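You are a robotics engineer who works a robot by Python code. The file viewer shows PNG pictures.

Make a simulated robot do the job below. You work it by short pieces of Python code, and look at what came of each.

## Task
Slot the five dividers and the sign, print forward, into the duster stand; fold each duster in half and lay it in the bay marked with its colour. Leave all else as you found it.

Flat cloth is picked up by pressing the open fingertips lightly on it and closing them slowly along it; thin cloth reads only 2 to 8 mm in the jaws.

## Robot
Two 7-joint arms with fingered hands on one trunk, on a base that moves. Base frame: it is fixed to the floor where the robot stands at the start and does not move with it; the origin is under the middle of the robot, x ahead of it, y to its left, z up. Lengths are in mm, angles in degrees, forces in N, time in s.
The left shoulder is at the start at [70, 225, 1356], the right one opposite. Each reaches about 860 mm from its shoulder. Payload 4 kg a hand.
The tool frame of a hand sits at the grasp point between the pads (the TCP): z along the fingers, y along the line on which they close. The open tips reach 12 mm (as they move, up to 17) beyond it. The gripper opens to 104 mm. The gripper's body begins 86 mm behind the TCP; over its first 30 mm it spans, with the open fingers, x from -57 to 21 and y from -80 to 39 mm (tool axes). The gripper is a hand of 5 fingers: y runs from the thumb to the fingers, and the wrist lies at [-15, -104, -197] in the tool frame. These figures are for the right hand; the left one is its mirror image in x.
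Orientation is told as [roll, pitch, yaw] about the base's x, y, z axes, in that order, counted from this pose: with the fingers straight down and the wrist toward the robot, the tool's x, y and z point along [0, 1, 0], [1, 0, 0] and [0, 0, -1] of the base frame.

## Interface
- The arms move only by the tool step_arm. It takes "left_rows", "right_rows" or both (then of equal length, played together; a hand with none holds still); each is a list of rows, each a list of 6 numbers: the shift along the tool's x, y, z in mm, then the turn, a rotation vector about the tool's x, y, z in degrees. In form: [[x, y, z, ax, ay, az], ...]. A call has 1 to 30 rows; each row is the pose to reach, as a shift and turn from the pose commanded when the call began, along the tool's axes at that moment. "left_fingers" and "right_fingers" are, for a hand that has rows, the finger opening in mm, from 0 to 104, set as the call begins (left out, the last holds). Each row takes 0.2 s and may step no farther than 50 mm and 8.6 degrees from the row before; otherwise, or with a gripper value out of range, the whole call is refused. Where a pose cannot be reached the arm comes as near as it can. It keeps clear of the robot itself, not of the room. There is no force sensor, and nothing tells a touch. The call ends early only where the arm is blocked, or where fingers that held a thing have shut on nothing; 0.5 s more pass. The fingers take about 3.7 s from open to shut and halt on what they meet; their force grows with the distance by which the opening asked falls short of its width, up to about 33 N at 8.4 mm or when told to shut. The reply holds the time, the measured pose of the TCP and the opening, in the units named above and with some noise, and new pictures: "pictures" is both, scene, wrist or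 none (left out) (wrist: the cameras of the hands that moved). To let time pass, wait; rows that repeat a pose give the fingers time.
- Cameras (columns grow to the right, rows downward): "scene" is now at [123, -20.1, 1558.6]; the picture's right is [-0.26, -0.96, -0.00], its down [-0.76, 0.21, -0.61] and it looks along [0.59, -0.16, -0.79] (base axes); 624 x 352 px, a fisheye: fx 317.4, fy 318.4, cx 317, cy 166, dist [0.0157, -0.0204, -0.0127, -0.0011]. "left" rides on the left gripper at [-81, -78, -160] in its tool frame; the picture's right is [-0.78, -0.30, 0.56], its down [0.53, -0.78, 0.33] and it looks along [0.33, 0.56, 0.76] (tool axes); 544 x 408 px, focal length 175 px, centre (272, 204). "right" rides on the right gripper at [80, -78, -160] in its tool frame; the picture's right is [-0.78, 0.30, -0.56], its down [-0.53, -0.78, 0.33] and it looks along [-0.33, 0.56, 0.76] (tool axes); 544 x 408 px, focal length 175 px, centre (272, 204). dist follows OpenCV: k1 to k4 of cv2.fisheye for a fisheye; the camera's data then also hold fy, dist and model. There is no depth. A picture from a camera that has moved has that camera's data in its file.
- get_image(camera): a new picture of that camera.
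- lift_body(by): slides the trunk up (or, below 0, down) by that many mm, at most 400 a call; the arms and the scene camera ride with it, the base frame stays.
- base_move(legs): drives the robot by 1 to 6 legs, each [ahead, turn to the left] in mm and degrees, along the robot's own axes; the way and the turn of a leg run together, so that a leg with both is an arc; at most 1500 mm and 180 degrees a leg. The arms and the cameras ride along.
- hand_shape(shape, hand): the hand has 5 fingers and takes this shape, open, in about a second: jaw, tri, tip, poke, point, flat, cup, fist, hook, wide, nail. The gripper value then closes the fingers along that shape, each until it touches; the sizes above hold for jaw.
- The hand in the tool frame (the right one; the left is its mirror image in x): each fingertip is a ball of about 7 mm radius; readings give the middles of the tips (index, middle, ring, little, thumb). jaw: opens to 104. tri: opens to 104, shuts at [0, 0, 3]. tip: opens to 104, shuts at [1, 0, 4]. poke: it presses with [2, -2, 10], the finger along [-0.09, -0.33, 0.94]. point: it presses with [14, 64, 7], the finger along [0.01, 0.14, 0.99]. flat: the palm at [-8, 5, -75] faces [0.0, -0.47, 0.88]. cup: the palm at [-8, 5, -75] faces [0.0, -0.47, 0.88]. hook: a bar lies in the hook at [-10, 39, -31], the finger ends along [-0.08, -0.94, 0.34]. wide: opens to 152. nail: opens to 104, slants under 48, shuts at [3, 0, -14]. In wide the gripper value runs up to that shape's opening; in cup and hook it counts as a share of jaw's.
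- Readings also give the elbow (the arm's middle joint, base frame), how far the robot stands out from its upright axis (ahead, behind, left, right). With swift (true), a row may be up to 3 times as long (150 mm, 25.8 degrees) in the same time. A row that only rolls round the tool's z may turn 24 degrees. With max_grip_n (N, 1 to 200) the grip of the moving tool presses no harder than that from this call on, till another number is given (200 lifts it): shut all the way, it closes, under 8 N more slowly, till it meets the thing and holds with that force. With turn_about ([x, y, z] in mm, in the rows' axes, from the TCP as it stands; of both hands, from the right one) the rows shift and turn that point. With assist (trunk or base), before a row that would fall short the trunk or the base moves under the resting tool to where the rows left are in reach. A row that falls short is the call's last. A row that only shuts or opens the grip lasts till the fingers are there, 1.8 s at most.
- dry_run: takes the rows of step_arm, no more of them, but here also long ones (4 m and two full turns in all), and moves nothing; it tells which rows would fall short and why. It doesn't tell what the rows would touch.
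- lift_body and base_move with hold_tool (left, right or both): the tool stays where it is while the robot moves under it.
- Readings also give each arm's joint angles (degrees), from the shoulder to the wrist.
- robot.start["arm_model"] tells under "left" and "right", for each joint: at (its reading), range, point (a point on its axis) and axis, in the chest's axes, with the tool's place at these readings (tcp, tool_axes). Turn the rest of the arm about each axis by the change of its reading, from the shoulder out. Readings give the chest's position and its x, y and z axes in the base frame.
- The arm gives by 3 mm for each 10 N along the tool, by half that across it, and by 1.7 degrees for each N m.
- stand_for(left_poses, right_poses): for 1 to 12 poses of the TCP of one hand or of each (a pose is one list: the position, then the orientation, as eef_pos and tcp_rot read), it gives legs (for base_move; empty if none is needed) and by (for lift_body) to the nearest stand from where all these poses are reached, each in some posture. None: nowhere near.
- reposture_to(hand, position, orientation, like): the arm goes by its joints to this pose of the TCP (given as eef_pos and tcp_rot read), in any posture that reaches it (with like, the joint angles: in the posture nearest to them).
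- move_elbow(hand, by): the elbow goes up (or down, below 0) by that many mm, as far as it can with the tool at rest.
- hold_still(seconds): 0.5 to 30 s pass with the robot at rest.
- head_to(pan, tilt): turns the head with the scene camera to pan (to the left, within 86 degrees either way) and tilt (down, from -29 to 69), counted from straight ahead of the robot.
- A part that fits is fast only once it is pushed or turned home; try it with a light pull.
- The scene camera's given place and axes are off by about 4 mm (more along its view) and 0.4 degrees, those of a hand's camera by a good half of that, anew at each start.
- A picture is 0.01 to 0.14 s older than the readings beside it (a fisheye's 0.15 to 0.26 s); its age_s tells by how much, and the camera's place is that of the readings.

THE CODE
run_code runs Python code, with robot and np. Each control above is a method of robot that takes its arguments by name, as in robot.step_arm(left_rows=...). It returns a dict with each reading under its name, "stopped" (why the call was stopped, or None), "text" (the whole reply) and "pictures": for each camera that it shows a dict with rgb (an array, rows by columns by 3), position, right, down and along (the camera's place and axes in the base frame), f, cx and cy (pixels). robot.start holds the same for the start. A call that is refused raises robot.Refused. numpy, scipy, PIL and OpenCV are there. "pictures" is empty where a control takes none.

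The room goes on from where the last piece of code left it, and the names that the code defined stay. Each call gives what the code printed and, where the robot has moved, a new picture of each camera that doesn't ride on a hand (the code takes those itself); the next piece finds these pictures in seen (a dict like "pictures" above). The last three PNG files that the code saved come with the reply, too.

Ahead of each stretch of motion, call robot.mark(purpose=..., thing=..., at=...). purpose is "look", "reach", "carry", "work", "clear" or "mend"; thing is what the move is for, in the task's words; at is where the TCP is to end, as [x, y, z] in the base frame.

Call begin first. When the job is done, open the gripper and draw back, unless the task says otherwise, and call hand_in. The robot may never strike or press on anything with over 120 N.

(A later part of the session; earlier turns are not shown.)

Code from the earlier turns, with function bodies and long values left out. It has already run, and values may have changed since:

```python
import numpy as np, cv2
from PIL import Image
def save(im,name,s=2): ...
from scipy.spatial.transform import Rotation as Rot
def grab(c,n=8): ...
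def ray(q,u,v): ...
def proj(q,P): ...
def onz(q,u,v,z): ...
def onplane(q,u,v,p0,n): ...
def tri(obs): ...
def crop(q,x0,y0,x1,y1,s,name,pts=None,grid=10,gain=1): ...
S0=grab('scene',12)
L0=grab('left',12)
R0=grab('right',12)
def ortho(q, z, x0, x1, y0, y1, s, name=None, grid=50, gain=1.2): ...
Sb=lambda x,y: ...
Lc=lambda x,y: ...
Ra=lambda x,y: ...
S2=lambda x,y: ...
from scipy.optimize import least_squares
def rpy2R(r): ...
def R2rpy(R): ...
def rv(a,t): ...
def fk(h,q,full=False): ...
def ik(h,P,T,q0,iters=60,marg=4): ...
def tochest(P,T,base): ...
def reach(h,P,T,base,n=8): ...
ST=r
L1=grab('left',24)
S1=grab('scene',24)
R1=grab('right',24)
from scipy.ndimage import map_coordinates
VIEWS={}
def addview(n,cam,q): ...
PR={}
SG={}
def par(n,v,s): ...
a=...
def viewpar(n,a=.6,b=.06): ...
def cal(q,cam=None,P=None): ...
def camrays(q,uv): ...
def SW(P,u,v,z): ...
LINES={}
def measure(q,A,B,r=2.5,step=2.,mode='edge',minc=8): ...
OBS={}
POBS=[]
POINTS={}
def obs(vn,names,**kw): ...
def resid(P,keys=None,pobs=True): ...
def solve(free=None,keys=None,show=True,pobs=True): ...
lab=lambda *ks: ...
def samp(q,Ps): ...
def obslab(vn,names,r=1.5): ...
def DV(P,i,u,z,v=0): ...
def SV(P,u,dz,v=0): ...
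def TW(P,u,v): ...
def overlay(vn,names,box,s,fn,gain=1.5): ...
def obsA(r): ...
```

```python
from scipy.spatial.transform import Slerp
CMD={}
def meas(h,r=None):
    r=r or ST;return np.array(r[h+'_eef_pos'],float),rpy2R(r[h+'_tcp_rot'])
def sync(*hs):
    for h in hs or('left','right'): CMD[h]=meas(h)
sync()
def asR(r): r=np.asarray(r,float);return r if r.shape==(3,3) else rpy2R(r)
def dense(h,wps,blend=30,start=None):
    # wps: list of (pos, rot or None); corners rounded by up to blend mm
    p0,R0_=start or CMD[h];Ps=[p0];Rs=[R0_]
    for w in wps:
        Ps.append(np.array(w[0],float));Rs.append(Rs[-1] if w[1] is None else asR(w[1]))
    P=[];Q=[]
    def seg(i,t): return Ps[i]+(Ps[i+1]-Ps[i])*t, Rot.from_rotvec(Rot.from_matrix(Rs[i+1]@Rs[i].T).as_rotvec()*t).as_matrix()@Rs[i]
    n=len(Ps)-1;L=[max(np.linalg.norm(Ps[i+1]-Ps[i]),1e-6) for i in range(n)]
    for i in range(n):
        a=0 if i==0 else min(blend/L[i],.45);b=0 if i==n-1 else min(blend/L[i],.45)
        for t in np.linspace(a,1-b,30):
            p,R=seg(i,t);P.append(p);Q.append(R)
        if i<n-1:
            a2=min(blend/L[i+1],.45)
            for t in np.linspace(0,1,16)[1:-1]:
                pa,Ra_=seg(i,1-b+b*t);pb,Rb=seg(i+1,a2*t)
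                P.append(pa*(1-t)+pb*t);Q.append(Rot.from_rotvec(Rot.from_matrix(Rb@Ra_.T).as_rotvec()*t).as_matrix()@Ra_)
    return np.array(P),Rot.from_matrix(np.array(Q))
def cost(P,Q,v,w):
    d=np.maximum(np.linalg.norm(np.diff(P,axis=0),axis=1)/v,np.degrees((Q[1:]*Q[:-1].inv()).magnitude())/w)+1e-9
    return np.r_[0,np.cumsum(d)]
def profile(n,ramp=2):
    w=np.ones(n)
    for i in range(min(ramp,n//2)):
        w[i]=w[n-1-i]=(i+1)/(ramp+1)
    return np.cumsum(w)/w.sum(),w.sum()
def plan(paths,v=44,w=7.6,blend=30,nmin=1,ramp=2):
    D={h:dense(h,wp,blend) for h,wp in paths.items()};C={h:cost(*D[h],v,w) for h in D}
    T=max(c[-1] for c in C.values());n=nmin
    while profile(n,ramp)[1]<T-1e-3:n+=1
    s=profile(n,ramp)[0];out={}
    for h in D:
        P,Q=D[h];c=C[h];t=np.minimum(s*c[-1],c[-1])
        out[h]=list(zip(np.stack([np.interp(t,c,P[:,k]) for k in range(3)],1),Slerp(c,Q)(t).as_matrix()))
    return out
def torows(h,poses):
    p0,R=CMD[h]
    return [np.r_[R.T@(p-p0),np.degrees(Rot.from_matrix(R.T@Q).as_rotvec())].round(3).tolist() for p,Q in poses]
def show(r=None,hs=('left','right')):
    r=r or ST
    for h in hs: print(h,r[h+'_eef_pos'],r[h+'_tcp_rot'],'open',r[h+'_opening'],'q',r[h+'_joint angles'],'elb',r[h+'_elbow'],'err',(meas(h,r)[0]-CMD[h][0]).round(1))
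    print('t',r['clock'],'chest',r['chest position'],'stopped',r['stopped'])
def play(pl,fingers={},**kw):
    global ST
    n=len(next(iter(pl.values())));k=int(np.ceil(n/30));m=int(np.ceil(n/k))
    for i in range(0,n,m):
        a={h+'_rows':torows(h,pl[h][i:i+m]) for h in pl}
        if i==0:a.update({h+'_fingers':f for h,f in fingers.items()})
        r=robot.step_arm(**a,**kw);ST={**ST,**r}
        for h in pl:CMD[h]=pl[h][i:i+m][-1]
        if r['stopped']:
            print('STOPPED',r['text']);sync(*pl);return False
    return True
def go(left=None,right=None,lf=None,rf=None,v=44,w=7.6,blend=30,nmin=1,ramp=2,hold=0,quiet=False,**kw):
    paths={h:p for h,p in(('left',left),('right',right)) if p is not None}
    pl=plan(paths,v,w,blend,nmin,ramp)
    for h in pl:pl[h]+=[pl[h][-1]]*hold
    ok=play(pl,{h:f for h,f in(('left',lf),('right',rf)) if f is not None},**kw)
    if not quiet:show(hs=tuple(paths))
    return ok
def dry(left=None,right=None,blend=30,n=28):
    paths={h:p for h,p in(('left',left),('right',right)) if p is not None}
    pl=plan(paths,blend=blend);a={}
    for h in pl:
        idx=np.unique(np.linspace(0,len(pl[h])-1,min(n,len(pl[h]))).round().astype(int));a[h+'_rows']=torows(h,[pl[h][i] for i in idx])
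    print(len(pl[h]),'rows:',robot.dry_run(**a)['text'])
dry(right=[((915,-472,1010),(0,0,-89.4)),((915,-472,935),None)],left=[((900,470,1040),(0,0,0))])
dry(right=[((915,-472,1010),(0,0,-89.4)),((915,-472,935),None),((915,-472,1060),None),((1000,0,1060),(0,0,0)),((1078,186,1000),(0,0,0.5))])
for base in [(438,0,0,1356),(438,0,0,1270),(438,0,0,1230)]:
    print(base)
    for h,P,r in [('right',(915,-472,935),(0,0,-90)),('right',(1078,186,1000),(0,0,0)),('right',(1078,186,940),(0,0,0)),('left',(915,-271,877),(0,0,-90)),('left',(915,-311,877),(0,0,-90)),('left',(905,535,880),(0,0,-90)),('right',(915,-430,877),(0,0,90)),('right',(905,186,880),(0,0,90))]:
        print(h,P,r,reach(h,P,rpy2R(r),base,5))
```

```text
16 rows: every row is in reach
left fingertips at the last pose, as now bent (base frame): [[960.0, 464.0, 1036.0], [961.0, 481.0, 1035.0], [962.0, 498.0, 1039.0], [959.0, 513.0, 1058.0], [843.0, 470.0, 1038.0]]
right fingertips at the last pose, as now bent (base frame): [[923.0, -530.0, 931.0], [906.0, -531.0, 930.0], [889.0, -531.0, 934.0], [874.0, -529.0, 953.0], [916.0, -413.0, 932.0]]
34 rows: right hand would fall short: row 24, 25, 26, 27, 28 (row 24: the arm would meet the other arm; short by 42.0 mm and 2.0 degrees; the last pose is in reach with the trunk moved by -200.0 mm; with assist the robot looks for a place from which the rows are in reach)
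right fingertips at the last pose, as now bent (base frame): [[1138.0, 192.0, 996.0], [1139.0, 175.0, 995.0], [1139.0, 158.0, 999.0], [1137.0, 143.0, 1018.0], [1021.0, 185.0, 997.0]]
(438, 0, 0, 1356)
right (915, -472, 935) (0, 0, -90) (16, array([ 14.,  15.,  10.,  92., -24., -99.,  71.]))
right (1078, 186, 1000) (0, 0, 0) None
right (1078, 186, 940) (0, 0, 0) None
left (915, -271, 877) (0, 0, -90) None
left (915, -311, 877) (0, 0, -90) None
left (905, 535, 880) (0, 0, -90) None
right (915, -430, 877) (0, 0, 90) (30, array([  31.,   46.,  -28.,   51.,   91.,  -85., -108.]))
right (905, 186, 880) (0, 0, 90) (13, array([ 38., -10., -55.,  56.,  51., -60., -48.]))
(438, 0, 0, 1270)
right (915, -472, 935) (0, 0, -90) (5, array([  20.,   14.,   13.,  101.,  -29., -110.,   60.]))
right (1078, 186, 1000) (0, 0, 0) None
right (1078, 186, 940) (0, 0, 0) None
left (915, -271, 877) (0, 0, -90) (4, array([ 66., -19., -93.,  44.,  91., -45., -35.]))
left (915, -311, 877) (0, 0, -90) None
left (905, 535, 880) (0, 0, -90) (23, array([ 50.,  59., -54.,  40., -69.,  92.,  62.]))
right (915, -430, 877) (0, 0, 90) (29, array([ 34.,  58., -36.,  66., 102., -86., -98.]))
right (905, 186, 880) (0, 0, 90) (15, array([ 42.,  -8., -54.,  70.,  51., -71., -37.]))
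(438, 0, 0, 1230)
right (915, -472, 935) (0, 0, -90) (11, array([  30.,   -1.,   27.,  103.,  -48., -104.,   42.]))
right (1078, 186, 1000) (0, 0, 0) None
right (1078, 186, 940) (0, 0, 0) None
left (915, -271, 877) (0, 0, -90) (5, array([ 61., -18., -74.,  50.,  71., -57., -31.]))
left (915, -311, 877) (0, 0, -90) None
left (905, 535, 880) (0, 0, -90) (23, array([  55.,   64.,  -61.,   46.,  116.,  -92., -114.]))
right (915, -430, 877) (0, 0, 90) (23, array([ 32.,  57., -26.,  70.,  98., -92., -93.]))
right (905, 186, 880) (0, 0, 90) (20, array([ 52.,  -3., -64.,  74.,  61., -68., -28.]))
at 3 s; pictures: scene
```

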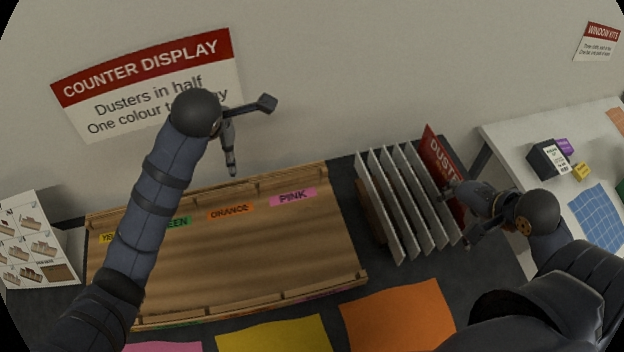

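```python
def T(r): print(r['text'].replace('\n',' '))
allL=[[915,-472,935,0,0,-90],[1078,186,940,0,0,0],[915,-430,877,0,0,-90],[905,535,880,0,0,-90],[905,-162,880,0,0,-90]]
T(robot.stand_for(left_poses=allL))
T(robot.stand_for(left_poses=allL[:2]))
T(robot.stand_for(left_poses=allL[2:]))
T(robot.stand_for(left_poses=[[915,-271,877,0,0,-90],[905,535,880,0,0,-90]]))
T(robot.stand_for(left_poses=[[915,-271,877,0,0,-90]]))
T(robot.stand_for(left_poses=[[915,-351,877,0,0,-90]]))
T(robot.stand_for(right_poses=[[1078,186,940,0,0,0]]))
T(robot.stand_for(right_poses=[[1078,186,940,0,0,0],[915,-472,935,0,0,-90]]))
T(robot.stand_for(right_poses=[[905,360,880,0,0,90]]))
for x in(1150,1200,1230,1260):
  for y in(-200,0,200):
    print(x,y,end=' ');T(robot.stand_for(left_poses=[[x,y,1050,0,0,0]]))
```

```text
legs: None by: None
legs: [[0.0, -90.0], [225.0, 0.0], [0.0, 75.0]] by: -100.0
legs: None by: None
legs: [] by: -300.0
legs: [[0.0, -90.0], [150.0, 0.0], [0.0, 90.0]] by: -200.0
legs: [[0.0, -90.0], [150.0, 0.0], [0.0, 75.0]] by: -100.0
legs: [[0.0, -90.0], [-225.0, 0.0], [0.0, 90.0]] by: -100.0
legs: [[0.0, -90.0], [-75.0, 0.0], [0.0, 105.0]] by: -100.0
legs: [[0.0, -90.0], [-300.0, 0.0], [0.0, 90.0]] by: -100.0
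1150 -200 legs: [[0.0, -90.0], [225.0, 0.0], [0.0, 75.0]] by: -100.0
1150 0 legs: [[0.0, -90.0], [150.0, 0.0], [0.0, 75.0]] by: 0.0
1150 200 legs: [] by: -100.0
1200 -200 legs: [[0.0, -90.0], [225.0, 0.0], [0.0, 75.0]] by: -100.0
1200 0 legs: [[0.0, -90.0], [150.0, 0.0], [0.0, 75.0]] by: -100.0
1200 200 legs: [[0.0, -90.0], [150.0, 0.0], [0.0, 75.0]] by: -100.0
1230 -200 legs: [[0.0, -90.0], [225.0, 0.0], [0.0, 75.0]] by: -100.0
1230 0 legs: [[0.0, -90.0], [150.0, 0.0], [0.0, 75.0]] by: -100.0
1230 200 legs: [[0.0, -90.0], [150.0, 0.0], [0.0, 75.0]] by: -100.0
1260 -200 legs: None by: None
1260 0 legs: [[0.0, -90.0], [150.0, 0.0], [0.0, 75.0]] by: -100.0
1260 200 legs: None by: None
at 3 s; pictures: scene
```

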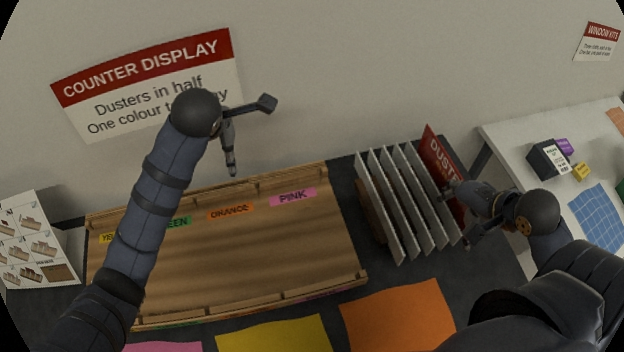

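```python
def lean(yaw,phi):  # hand leaned about its closing line so that the wrist comes toward the robot
    return rv([0,1,0],-phi)@rpy2R((0,0,yaw))
def best(h,P,R,base):
    # best joint margin over the elbow's freedom
    b=reach(h,P,R,base,6);return None if b is None else b
for base in [(438,0,15,1356),(438,0,15,1280),(438,0,15,1230)]:
    print(base)
    for h,P,r in [('right',(1078,186,1010),rpy2R((0,0,0))),('right',(1078,186,938),rpy2R((0,0,0))),('right',(905,360,880),lean(90,0)),('right',(905,360,880),lean(90,15))]:
        print(' ',h,P,best(h,P,r,base))
for base in [(438,0,-15,1280),(438,0,-15,1230),(438,0,-15,1180)]:
    print(base)
    for h,P,r in [('left',(915,-271,877),lean(-90,0)),('left',(915,-311,877),lean(-90,0)),('left',(915,-351,877),lean(-90,0)),('left',(915,-351,877),lean(-90,15)),('left',(905,534,880),lean(-90,0)),('left',(905,186,880),lean(-90,0)),('right',(915,-430,877),lean(90,0)),('right',(905,12,880),lean(90,0)),('right',(905,12,880),lean(90,15))]:
        print(' ',h,P,best(h,P,r,base))
```

```text
(438, 0, 15, 1356)
  right (1078, 186, 1010) (18, array([ 52.,  -5., -49.,  61.,   3., -82.,  59.]))
  right (1078, 186, 938) (10, array([ 43., -13., -34.,  51., -14., -70.,  53.]))
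  right (905, 360, 880) None
  right (905, 360, 880) (5, array([ 48., -18., -72.,  40.,  41., -38., -23.]))
(438, 0, 15, 1280)
  right (1078, 186, 1010) (14, array([ 53.,  -9., -38.,  67.,  -3., -91.,  50.]))
  right (1078, 186, 938) (26, array([ 71.,   3., -85.,  61.,  35., -75.,  80.]))
  right (905, 360, 880) (4, array([ 52., -19., -53.,  42.,  49., -57., -33.]))
  right (905, 360, 880) (10, array([ 54., -13., -73.,  56.,  41., -49., -14.]))
(438, 0, 15, 1230)
  right (1078, 186, 1010) (28, array([ 80.,   5., -78.,  68.,  41., -87.,  75.]))
  right (1078, 186, 938) (14, array([ 51.,  -9., -37.,  65.,  -5., -89.,  50.]))
  right (905, 360, 880) (8, array([ 58., -15., -63.,  50.,  58., -59., -23.]))
  right (905, 360, 880) (12, array([ 59., -11., -73.,  62.,  44., -55., -10.]))
(438, 0, -15, 1280)
  left (915, -271, 877) (25, array([ 52.,   2., -67.,  67.,  60., -56., -23.]))
  left (915, -311, 877) (18, array([ 56.,  -5., -70.,  56.,  64., -53., -24.]))
  left (915, -351, 877) (10, array([ 67., -13., -92.,  42.,  88., -41., -27.]))
  left (915, -351, 877) (13, array([ 69., -10., -99.,  56.,  60., -36.,  -1.]))
  left (905, 534, 880) (25, array([  -2.,   72.,   -7.,   48.,  115.,  -90., -120.]))
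  left (905, 186, 880) (39, array([  7.,  64., -25., 105.,  93., -60., -61.]))
  right (915, -430, 877) (22, array([  52.,   32.,  -43.,   46.,   87.,  -93., -103.]))
  right (905, 12, 880) (22, array([ 41.,  -1., -55.,  75.,  62., -77., -53.]))
  right (905, 12, 880) (35, array([ 64.,  12., -94.,  88.,  72., -41., -35.]))
(438, 0, -15, 1230)
  left (915, -271, 877) (28, array([ 62.,   5., -77.,  72.,  69., -55., -14.]))
  left (915, -311, 877) (21, array([ 63.,  -2., -77.,  62.,  70., -54., -17.]))
  left (915, -351, 877) (11, array([ 60., -12., -67.,  50.,  63., -57., -24.]))
  left (915, -351, 877) (15, array([ 71.,  -8., -92.,  62.,  58., -44.,  -1.]))
  left (905, 534, 880) (34, array([ 36.,  88., -69.,  55., -37.,  81.,  56.]))
  left (905, 186, 880) (34, array([  6.,  66., -18., 110.,  94., -66., -56.]))
  right (915, -430, 877) (17, array([ 53.,  34., -39.,  54.,  87., -98., -97.]))
  right (905, 12, 880) (25, array([ 48.,   2., -58.,  80.,  68., -78., -45.]))
  right (905, 12, 880) (35, array([ 59.,  12., -80.,  93.,  67., -55., -35.]))
(438, 0, -15, 1180)
  left (915, -271, 877) (30, array([ 78.,   7., -92.,  76.,  84., -47.,  -7.]))
  left (915, -311, 877) (20, array([ 63.,  -3., -67.,  67.,  64., -63., -15.]))
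  left (915, -351, 877) (14, array([ 71.,  -9., -78.,  55.,  75., -55., -16.]))
  left (915, -351, 877) (12, array([ 58., -11., -64.,  67.,  41., -63., -14.]))
  left (905, 534, 880) (26, array([  67.,   93.,  -91.,   60.,  138.,  -86., -118.]))
  left (905, 186, 880) (30, array([  7.,  66., -10., 114.,  95., -73., -51.]))
  right (915, -430, 877) (13, array([  56.,   36.,  -38.,   59.,   89., -102.,  -91.]))
  right (905, 12, 880) (32, array([ 78.,   9., -93.,  83., 101., -53., -38.]))
  right (905, 12, 880) (36, array([ 68.,  13., -83.,  96.,  73., -55., -30.]))
at 3 s; pictures: none, as the robot has not moved
```

```python
robot.mark(purpose='reach',thing='sign',at=[917,-472,936])
go(right=[((917,-472,992),(0,0,-89.3))],left=[((1000,330,1050),(0,0,-60))],rf=36,lf=26)
def snap(tag,cams=('scene','left','right'),n=10):
    for c in cams:
        nm=c[0].upper()+str(tag);addview(nm,c,grab(c,n));viewpar(nm);VIEWS[nm]['st']=dict(ST)
snap(2)
overlay('R2','d0t d1t d2t d3t d4t st sf sn sideR',(0,0,544,408),2.5,'a.png')
overlay('L2',lab(0,1,2,3)+' sideR sideL rearR rearL',(0,0,544,408),2.5,'b.png')
overlay('S2','st sf sn',(300,60,624,352),4,'c.png')
```

```text
left [1002.0, 329.9, 1049.3] [-0.1, -0.3, -59.8] open 25.0 q [36.1, 46.2, -21.0, 82.1, 80.1, -80.9, -49.6] elb [660.0, 459.0, 1177.0] err [ 2.  -0.1 -0.7]
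right [918.3, -471.9, 991.0] [-0.4, 0.1, -89.2] open 34.8 q [17.2, 19.5, 7.6, 97.8, -20.9, -108.3, 68.5] elb [619.0, -337.0, 1065.0] err [ 1.3  0.1 -1. ]
t 5.9 chest [438.9, 0.3, 1355.2] stopped None
at 6 s; pictures: scene, a.png, b.png, c.png
```

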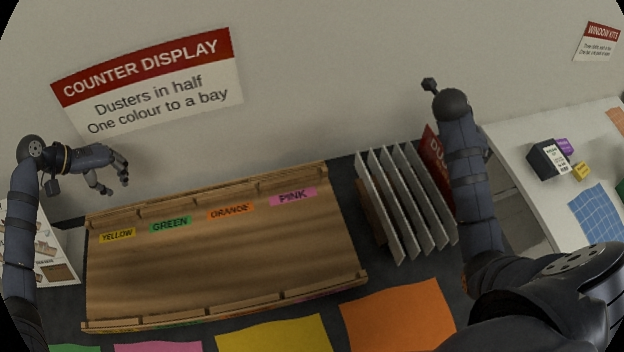

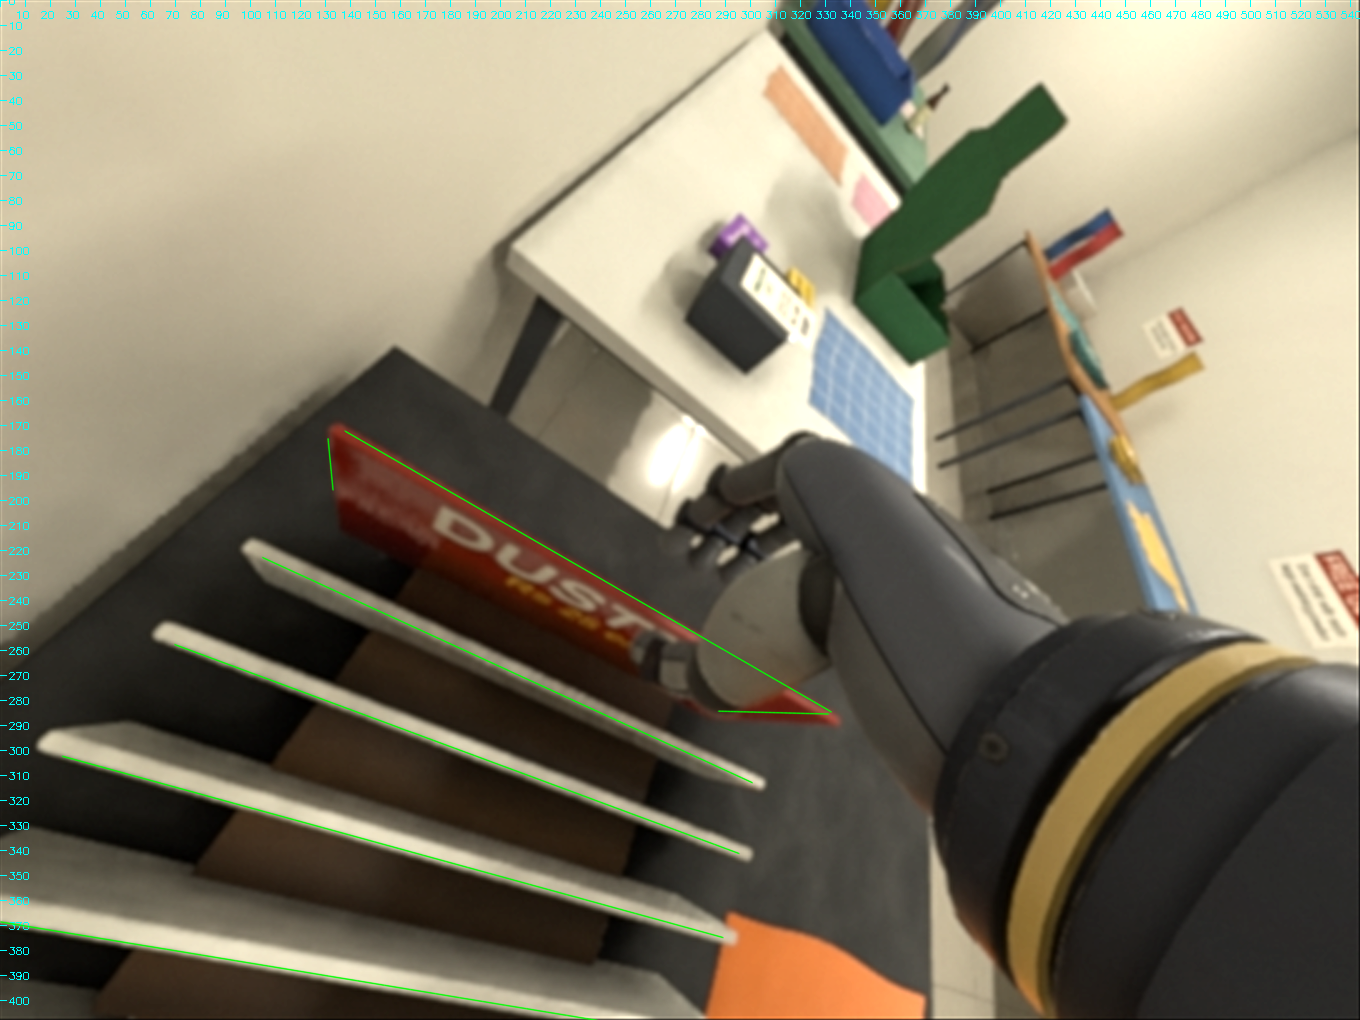

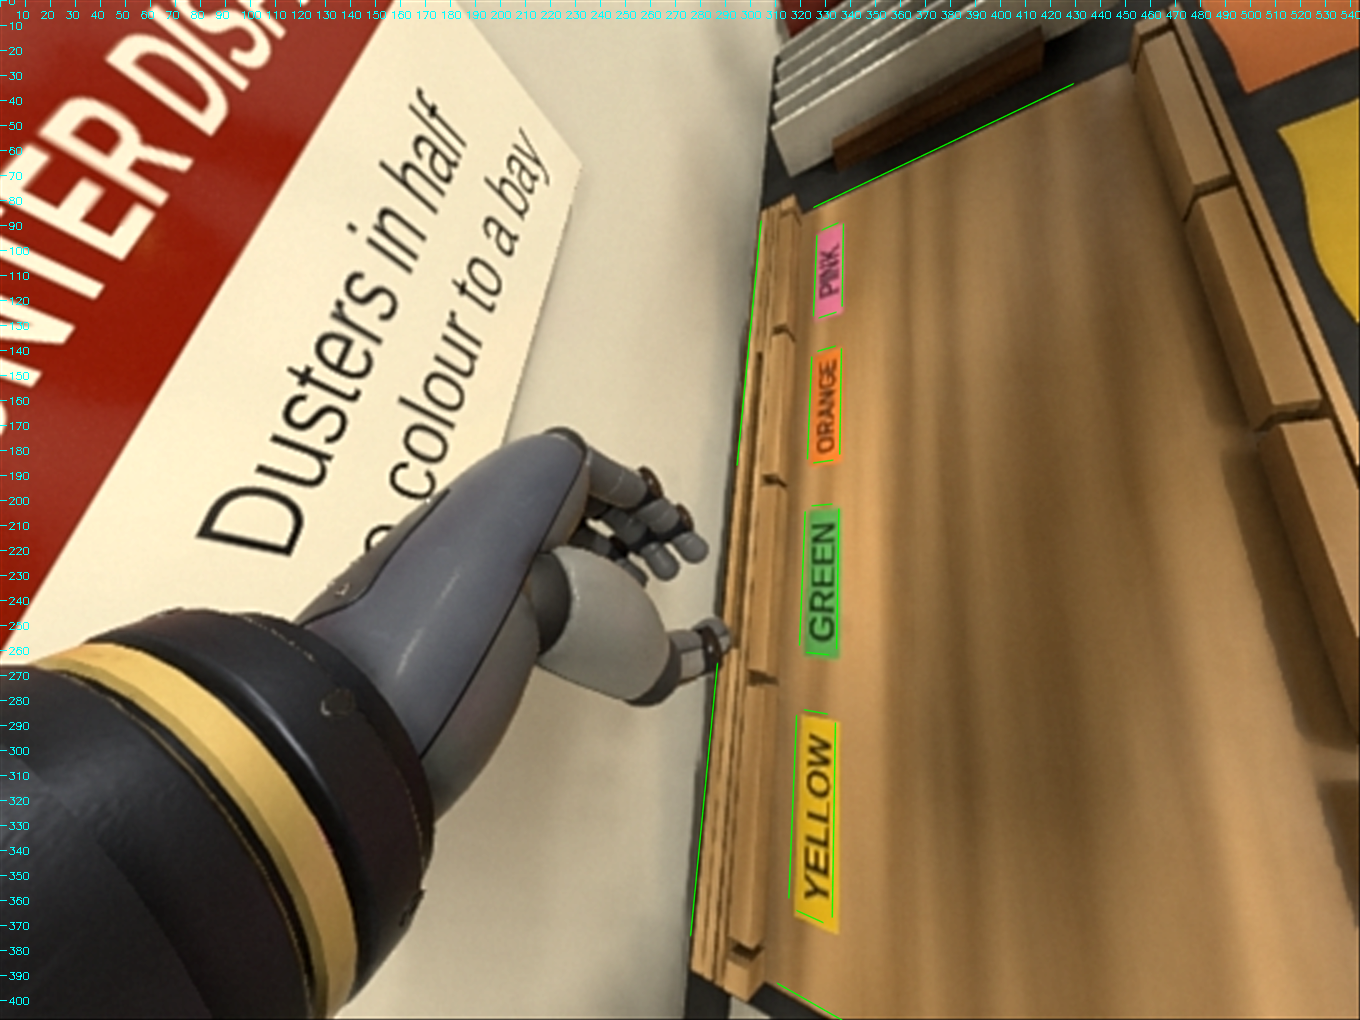

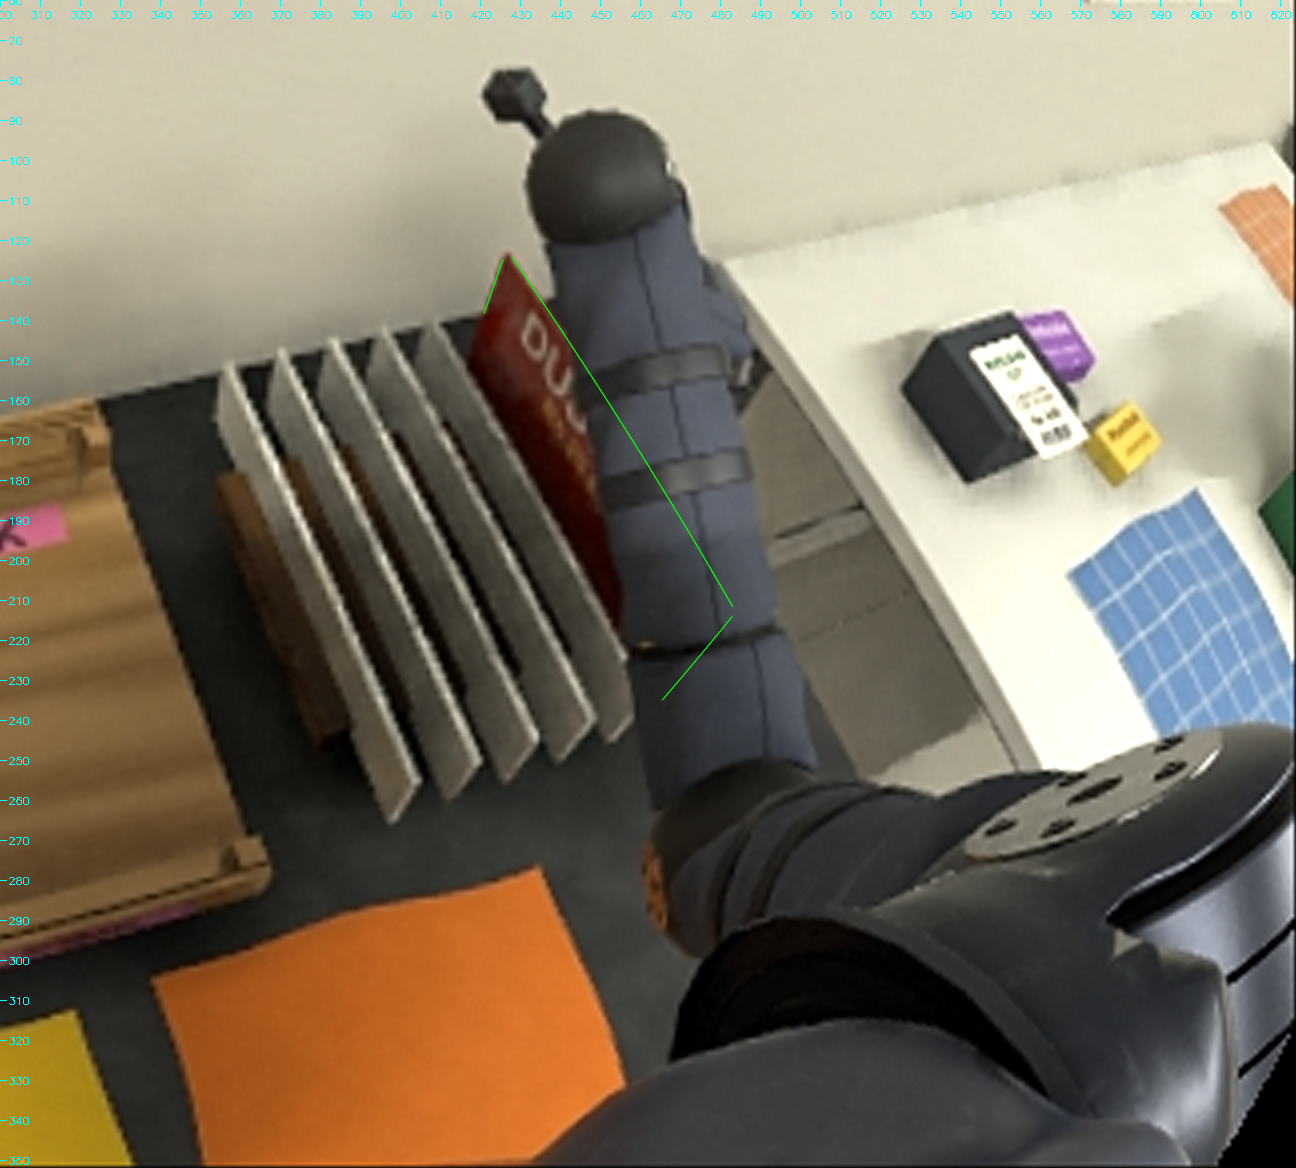

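```python
def obsB(r):
    obslab('L2',lab(0,1,2,3),r+.5);obs('L2','sideR sideL:.7:1',r=r+.5)
    obslab('S2',lab(0,1,2,3),r);obs('S2','sideR sideL',r=r)
    obs('S2','d0t:0:.8 d1t:0:.8 d2t:0:.8 d3t:0:.8',r=r,mode='bright')
    obs('R2','d4t d3t',r=r+1,mode='bright');obs('R2','st:.6:1 sf',r=r+.5)
# wide strips: use both flanks
par('dth',3,1)
for i in range(5):
    LINES[f'd{i}tl']=lambda P,i=i:(DV(P,i,-150,P['dzt'],P['dth']),DV(P,i,150,P['dzt'],P['dth']))
    LINES[f'd{i}tr']=lambda P,i=i:(DV(P,i,-150,P['dzt'],-P['dth']),DV(P,i,150,P['dzt'],-P['dth']))
obsB(3);solve(show=False);obsB(1.5);obsA(1.5)
obs('R2','d2tl:.2:1 d3tl d3tr d4tr d1tl:.3:.8',r=2)
for k in list(OBS):
    if k[1].startswith('rear') and k[0][0]!='L': OBS.pop(k)
solve();
print(VIEWS['R2']['st']['right_fingertips'],VIEWS['R2']['st']['left_fingertips'])
overlay('R2','d1tl d1tr d2tl d2tr d3tl d3tr d4tl d4tr st sf sn',(0,150,360,408),4.5,'a.png')
```

```text
bad: [(('S0', 'lab3n'), 0.94, 0.3), (('S0', 'lab3f'), -0.51, 0.64), (('S0', 'lab3r'), 1.04, 0.17), (('S0', 'lab3l'), -0.31, 1.05), (('L0', 'lab1n'), 0.91, 0.44), (('L0', 'lab1f'), -0.85, 0.23), (('L0', 'lab1l'), -0.49, 0.18), (('S1', 'lab1n'), -0.4, 0.36), (('S1', 'lab1f'), -0.02, 0.5), (('L1', 'lab3n'), 0.85, 0.67), (('L1', 'lab3f'), 0.45, 0.22), (('L1', 'lab3r'), 0.96, 0.09), (('R1', 'lab1f'), -0.49, 0.34), (('L1', 'lab1n'), -0.46, 0.15), (('L2', 'lab2f'), -0.6, 0.22), (('L2', 'lab3f'), 0.13, 0.76), (('L2', 'lab3r'), -1.67, 0.09), (('L2', 'lab3l'), 0.6, 0.25), (('S2', 'lab1n'), -0.12, 0.58), (('S2', 'lab3n'), 0.2, 0.72), (('S2', 'lab3f'), -0.28, 1.15), (('S2', 'lab3r'), 0.71, 0.31), (('S2', 'lab3l'), -0.08, 0.48), (('R2', 'd4t'), 0.5, 0.31), (('R2', 'd3t'), -0.05, 1.45), (('R2', 'd3tl'), -0.11, 0.45)]
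{'scene_t0': (5.06, 1.69), 'scene_r0': (-0.1, 0.11), 'scene_t1': (3.48, 1.9), 'scene_r1': (-0.34, 0.1), 'scene_t2': (-0.69, 1.56), 'scene_r2': (0.33, 0.07), 'left_t0': (-0.1, 1.24), 'left_r0': (-0.21, 0.08), 'left_t1': (-0.69, 1.09), 'left_r1': (0.02, 0.1), 'left_t2': (0.49, 1.33), 'left_r2': (0.06, 0.08), 'right_t0': (0.29, 1.14), 'right_r0': (-0.14, 0.08), 'right_t1': (-0.83, 0.94), 'right_r1': (0.03, 0.11), 'right_t2': (-0.58, 1.32), 'right_r2': (0.04, 0.09), 'X0': (903.54, 1.57), 'Y0': (188.4, 0.91), 'psi': (0.5, 0.09), 'pitch': (175.04, 0.28), 'lw': (65.24, 0.12), 'ul0': (94.39, 1.4), 'ul1': (124.82, 1.42), 'zf': (832.69, 1.63), 'W': (372.95, 0.58), 'ub': (191.7, 1.65), 'zt': (853.24, 1.93), 'uf': (-171.0, 0.01), 'zb': (822.23, 2.01), 'flw': (63.0, 4.0), 'fl0': (828.0, 8.0), 'fl1': (858.0, 8.0), 'flv': (-0.0, 3.0), 'tx0': (-487.0, 20.0), 'tx1': (211.0, 20.0), 'tpsi': (0.6, 2.0), 'd0x': (914.94, 20.0), 'd0y': (-271.68, 0.68), 'd0a': (0.63, 0.14), 'd1x': (914.95, 20.0), 'd1y': (-311.66, 0.65), 'd1a': (0.53, 0.12), 'd2x': (914.94, 20.0), 'd2y': (-351.41, 0.64), 'd2a': (0.52, 0.11), 'd3x': (914.9, 19.99), 'd3y': (-391.07, 0.67), 'd3a': (0.78, 0.11), 'd4x': (914.97, 20.0), 'd4y': (-431.64, 0.65), 'd4a': (0.3, 0.13), 'dzt': (895.69, 1.63), 'dL': (160.0, 4.0), 'dzb': (829.0, 8.0), 'sx': (913.33, 1.36), 'sy': (-472.48, 0.84), 'sa': (0.69, 0.19), 'sl': (-0.51, 0.52), 'sL': (149.29, 0.93), 'szt': (959.88, 1.95), 'dth': (3.23, 0.1)}
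[[4.8, 25.3, 4.5], [-10.9, 24.8, 3.9], [-27.0, 25.3, -0.4], [-43.0, 27.2, -12.5], [0.3, -25.9, 2.9]] [[-6.5, 19.9, 4.3], [10.1, 19.7, 3.9], [26.7, 20.9, 0.0], [42.9, 22.4, -11.8], [0.3, -20.3, 2.9]]
at 6 s; pictures: a.png
```

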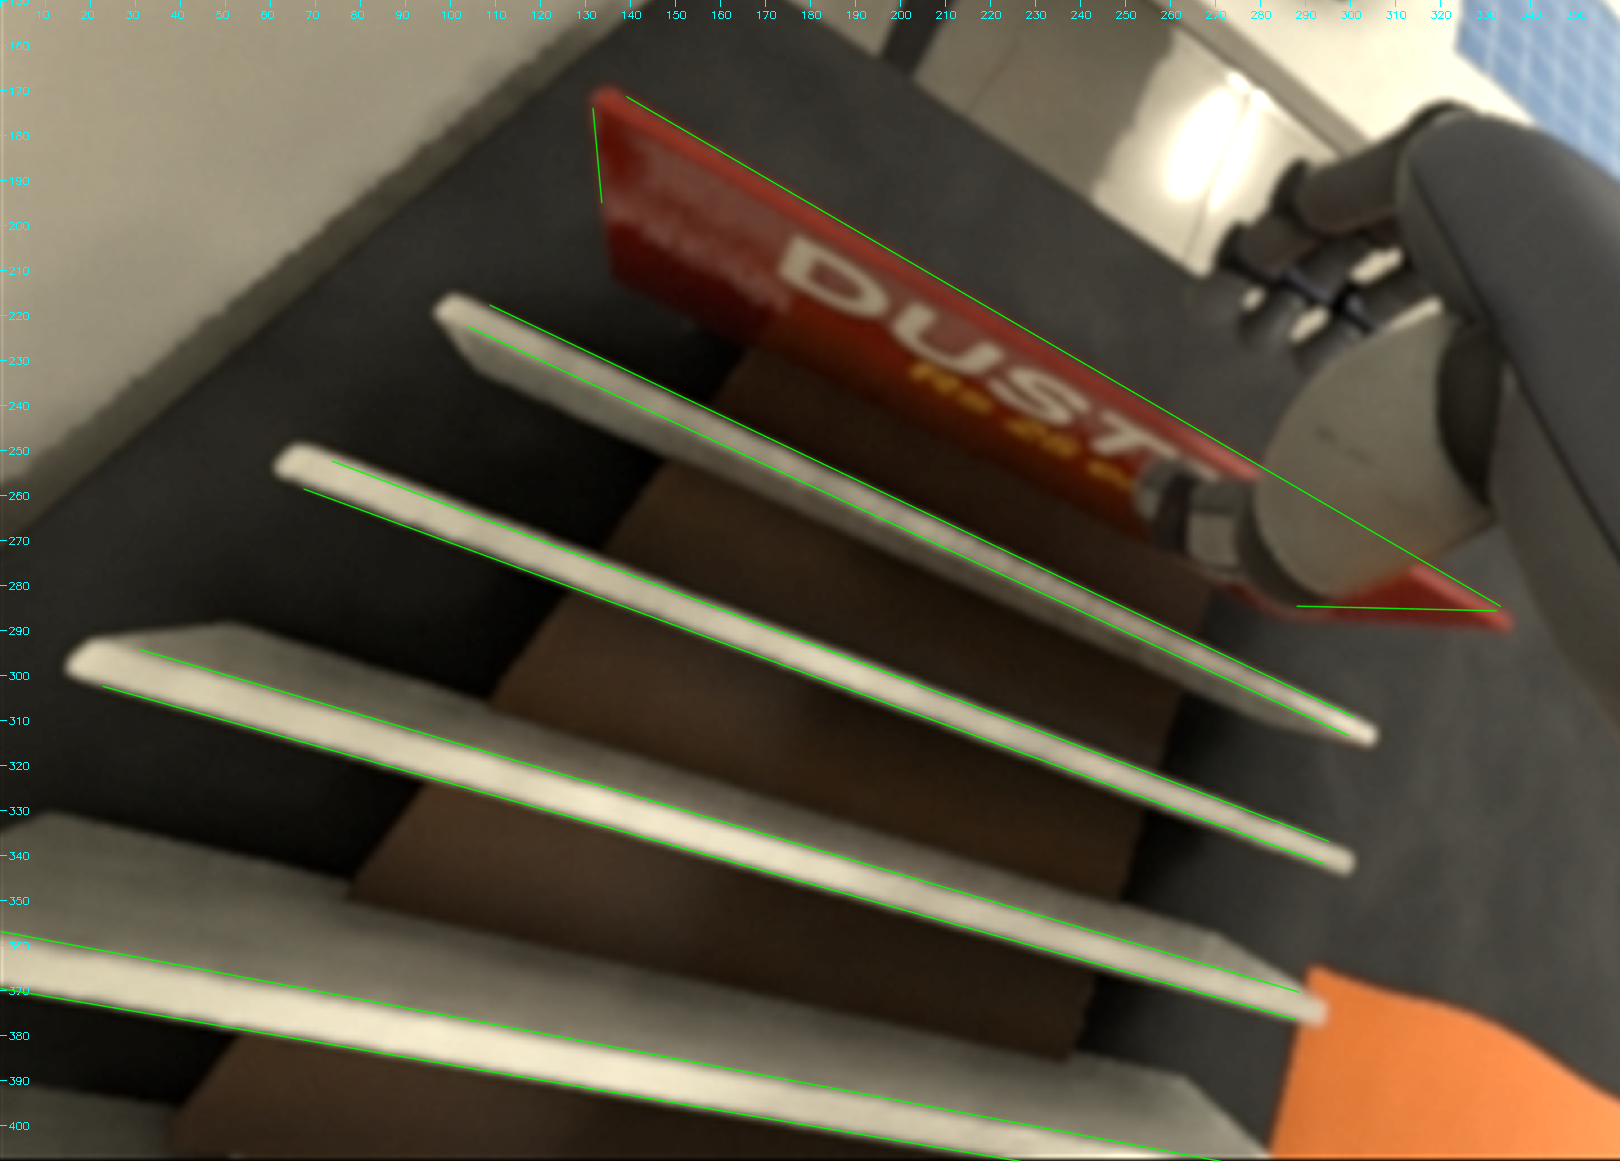

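```python
sync()
go(right=[((916,-471.6,936),(0,0,-89.4))],v=25)
def grip(h,f,n=1,**kw):
    return play({h:[CMD[h]]*n},{h:f},**kw)
grip('right',0);show(hs=('right',));print(ST['right_fingertips'])
snap(3,('right',))
overlay('R3','st sf sn',(60,100,420,380),4,'a.png')
```

```text
right [916.0, -471.9, 935.9] [0.2, -0.1, -89.6] open 34.8 q [13.6, 17.2, 8.0, 92.5, -21.9, -99.9, 73.1] elb [602.0, -325.0, 1054.0] err [ 0.  -0.3 -0.1]
t 7.4 chest [438.7, 0.2, 1355.2] stopped None
right [916.4, -471.7, 936.0] [0.2, -0.1, -89.2] open 0.0 q [13.5, 17.3, 7.9, 92.6, -21.8, -99.8, 72.9] elb [602.0, -325.0, 1054.0] err [ 0.4 -0.1  0. ]
t 9.4 chest [438.6, 0.1, 1355.2] stopped None
[[6.1, 4.3, 3.8], [-9.9, 3.7, 3.3], [-27.3, 3.4, 1.0], [-43.0, 3.0, -12.3], [0.8, -9.9, 2.2]]
at 9 s; pictures: scene, a.png
```

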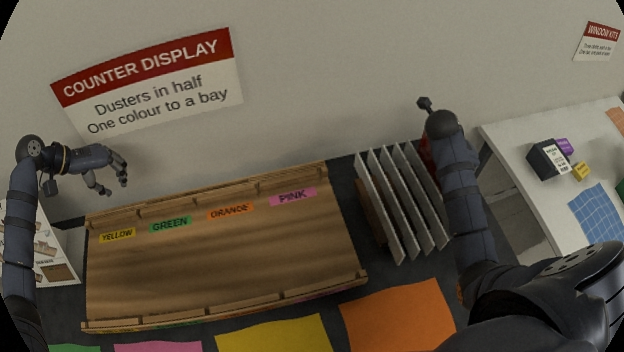

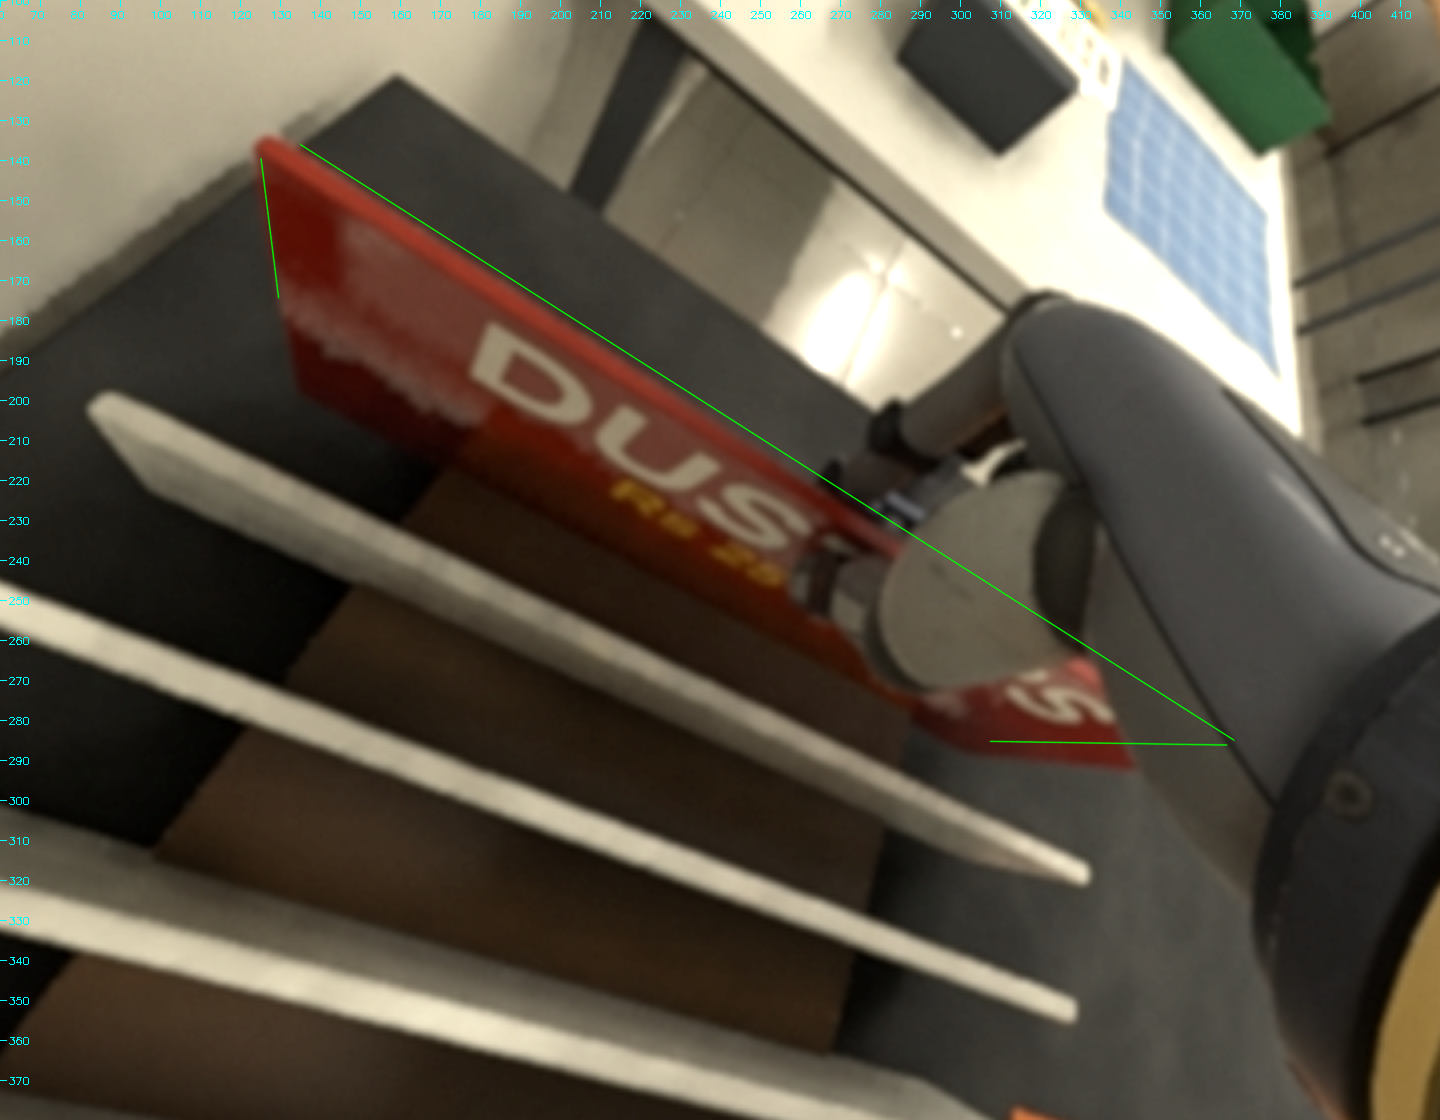

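```python
robot.mark(purpose='carry',thing='sign',at=[1078,188,938])
go(right=[((916,-471.6,1036),None)],v=25)
print(ST['right_fingertips'])
snap(4,('right','scene'))
crop(VIEWS['R4'],60,100,420,380,4,'a.png',gain=1.3)
crop(VIEWS['S4'],340,20,520,280,4,'b.png',gain=1.3)
```

```text
right [915.9, -471.3, 1036.6] [0.2, -0.1, -89.6] open 0.0 q [20.2, 20.7, 7.9, 102.3, -21.5, -114.5, 65.1] elb [634.0, -344.0, 1074.0] err [-0.1  0.3  0.6]
t 11.0 chest [438.9, 0.1, 1356.0] stopped None
[[6.4, 5.8, 5.2], [-12.4, 2.8, 2.8], [-26.9, 0.1, -0.1], [-42.3, 0.5, -13.5], [2.4, -9.1, 2.0]]
at 11 s; pictures: scene, a.png, b.png
```

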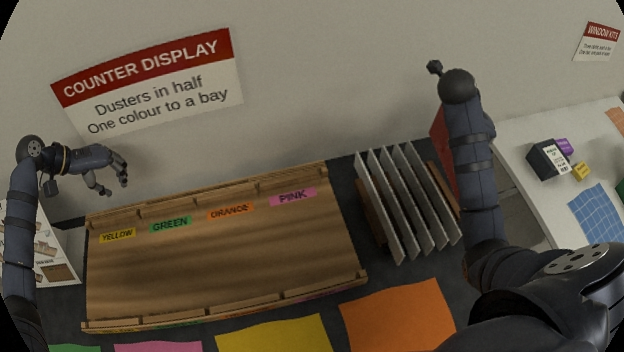

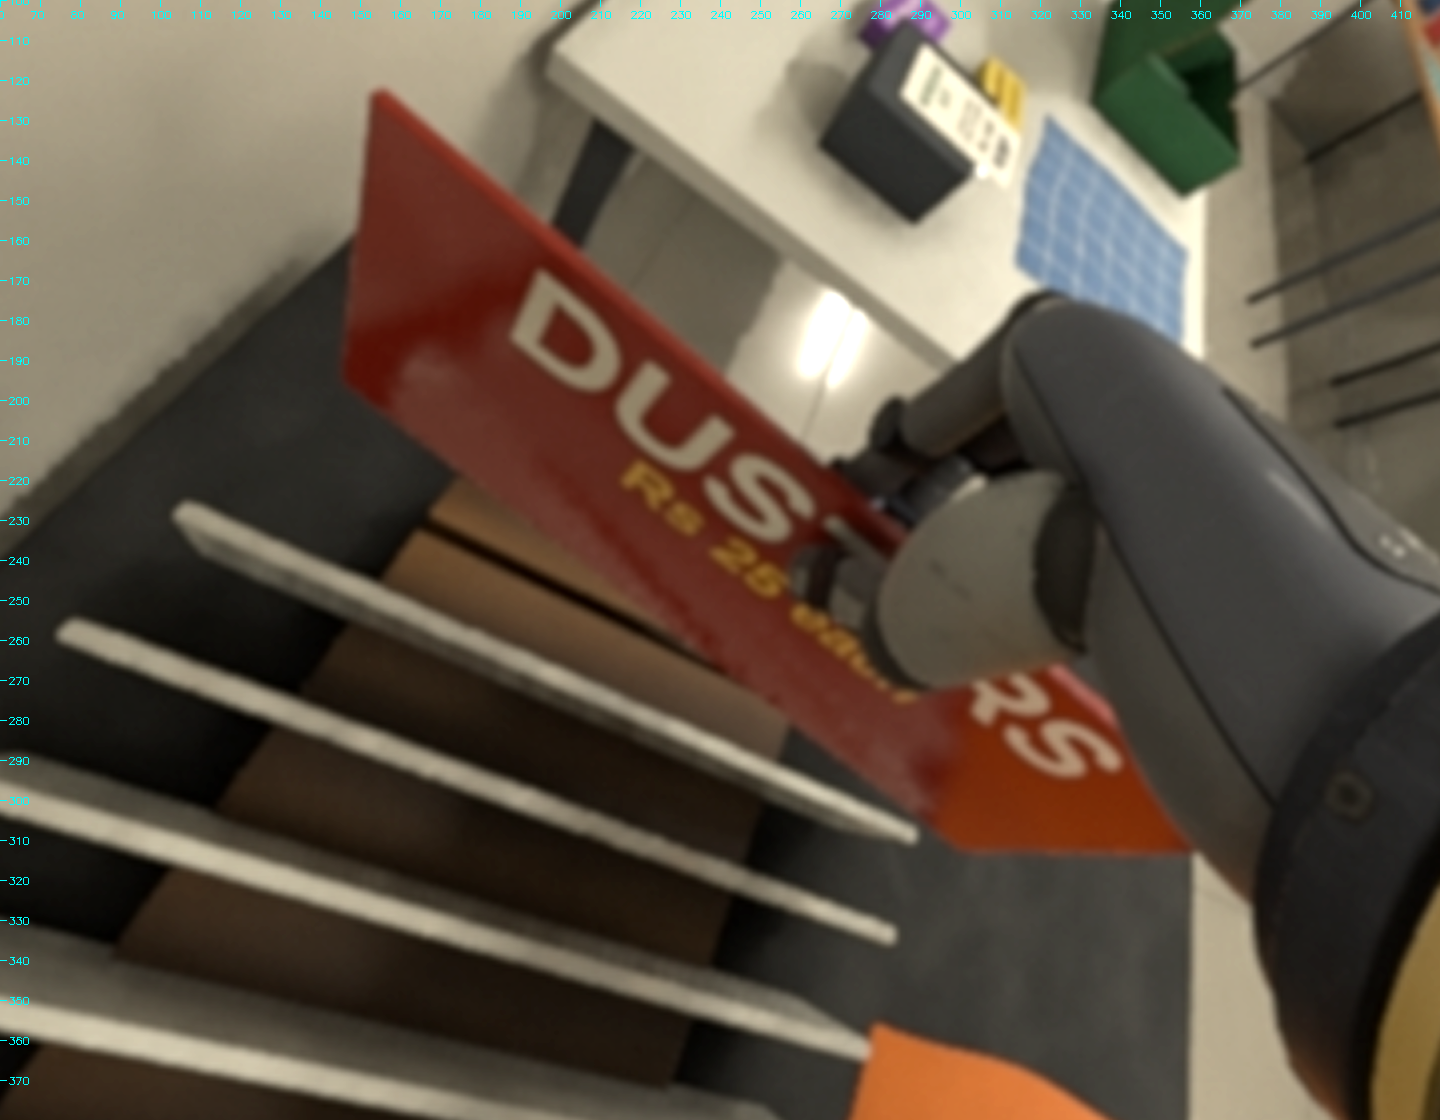

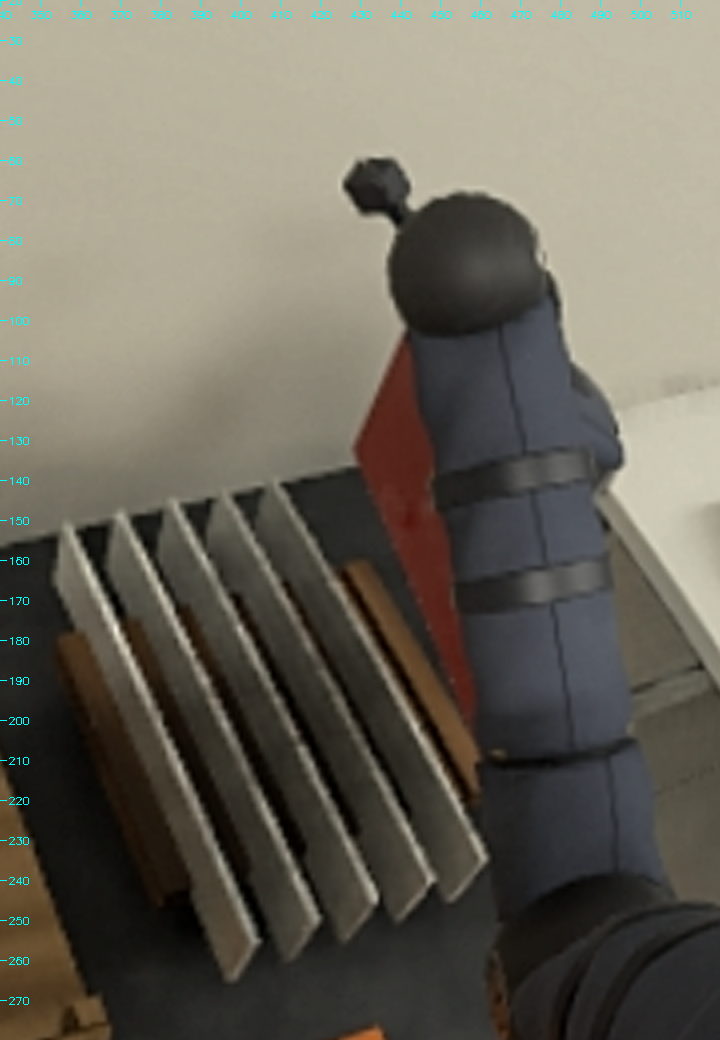

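```python
CAMOFF={}
for h,vn in(('left','L2'),('right','R2')):
    q=VIEWS[vn];p,R=meas(h,q['st']);A=np.array([q['right'],q['down'],q['along']]).T
    print(h,R.T@(q['position']-p),(R.T@A).round(4).tolist())
def toolat(vn,h):
    # tool pose at a view: for the hand's own camera, from the camera's told pose (same noise)
    q=VIEWS[vn]
    if q['cam']==h:
        A=np.array([q['right'],q['down'],q['along']]).T;U,_,Vt=np.linalg.svd(A);A=U@Vt
        R=A@CAMOFF[h][1].T;return q['position']-R@CAMOFF[h][0],R
    return meas(h,q['st'])
for h in('left','right'):
    ts=[];Rs=[]
    for vn,q in VIEWS.items():
        if q['cam']==h:
            st=q.get('st',robot.start if vn.endswith('0') else None)
            if st is None: continue
            p,R=meas(h,st);A=np.array([q['right'],q['down'],q['along']]).T
            ts.append(R.T@(q['position']-p));Rs.append(Rot.from_matrix(R.T@A))
            print(vn,ts[-1].round(1),np.degrees(Rs[-1].as_rotvec()).round(2))
    CAMOFF[h]=(np.mean(ts,0),Rot.concatenate(Rs).mean().as_matrix())
r=robot.get_image(camera='right');print(r.keys(),r['text'])
print([robot.get_image(camera='right')['pictures']['right']['position'] for i in range(4)])
```

```text
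left [ -80.76008229  -78.17122402 -159.67078269] [[-0.7763, 0.5349, 0.3336], [-0.2961, -0.7767, 0.5562], [0.5565, 0.3329, 0.7612]]
right [  79.37865748  -78.26282629 -160.42172159] [[-0.7766, -0.5345, -0.3336], [0.2956, -0.7768, 0.5562], [-0.5564, 0.3334, 0.7612]]
L0 [ -80.5  -78.2 -159.6] [ -38.59  -38.42 -143.62]
L2 [ -80.8  -78.2 -159.7] [ -38.58  -38.53 -143.61]
R0 [  80.6  -79.  -160.3] [-38.64  38.53 143.63]
R2 [  79.4  -78.3 -160.4] [-38.57  38.55 143.64]
R3 [  79.8  -78.  -160.4] [-38.68  38.48 143.65]
R4 [  79.6  -78.1 -160.5] [-38.59  38.49 143.67]
dict_keys(['stopped', 'text', 'taken', 'pictures']) taken
[array([ 994.4, -392.4, 1197.2]), array([ 994.4, -392.4, 1197.2]), array([ 994.4, -392.4, 1197.2]), array([ 994.4, -392.4, 1197.2])]
at 11 s; pictures: none, as the robot has not moved
```

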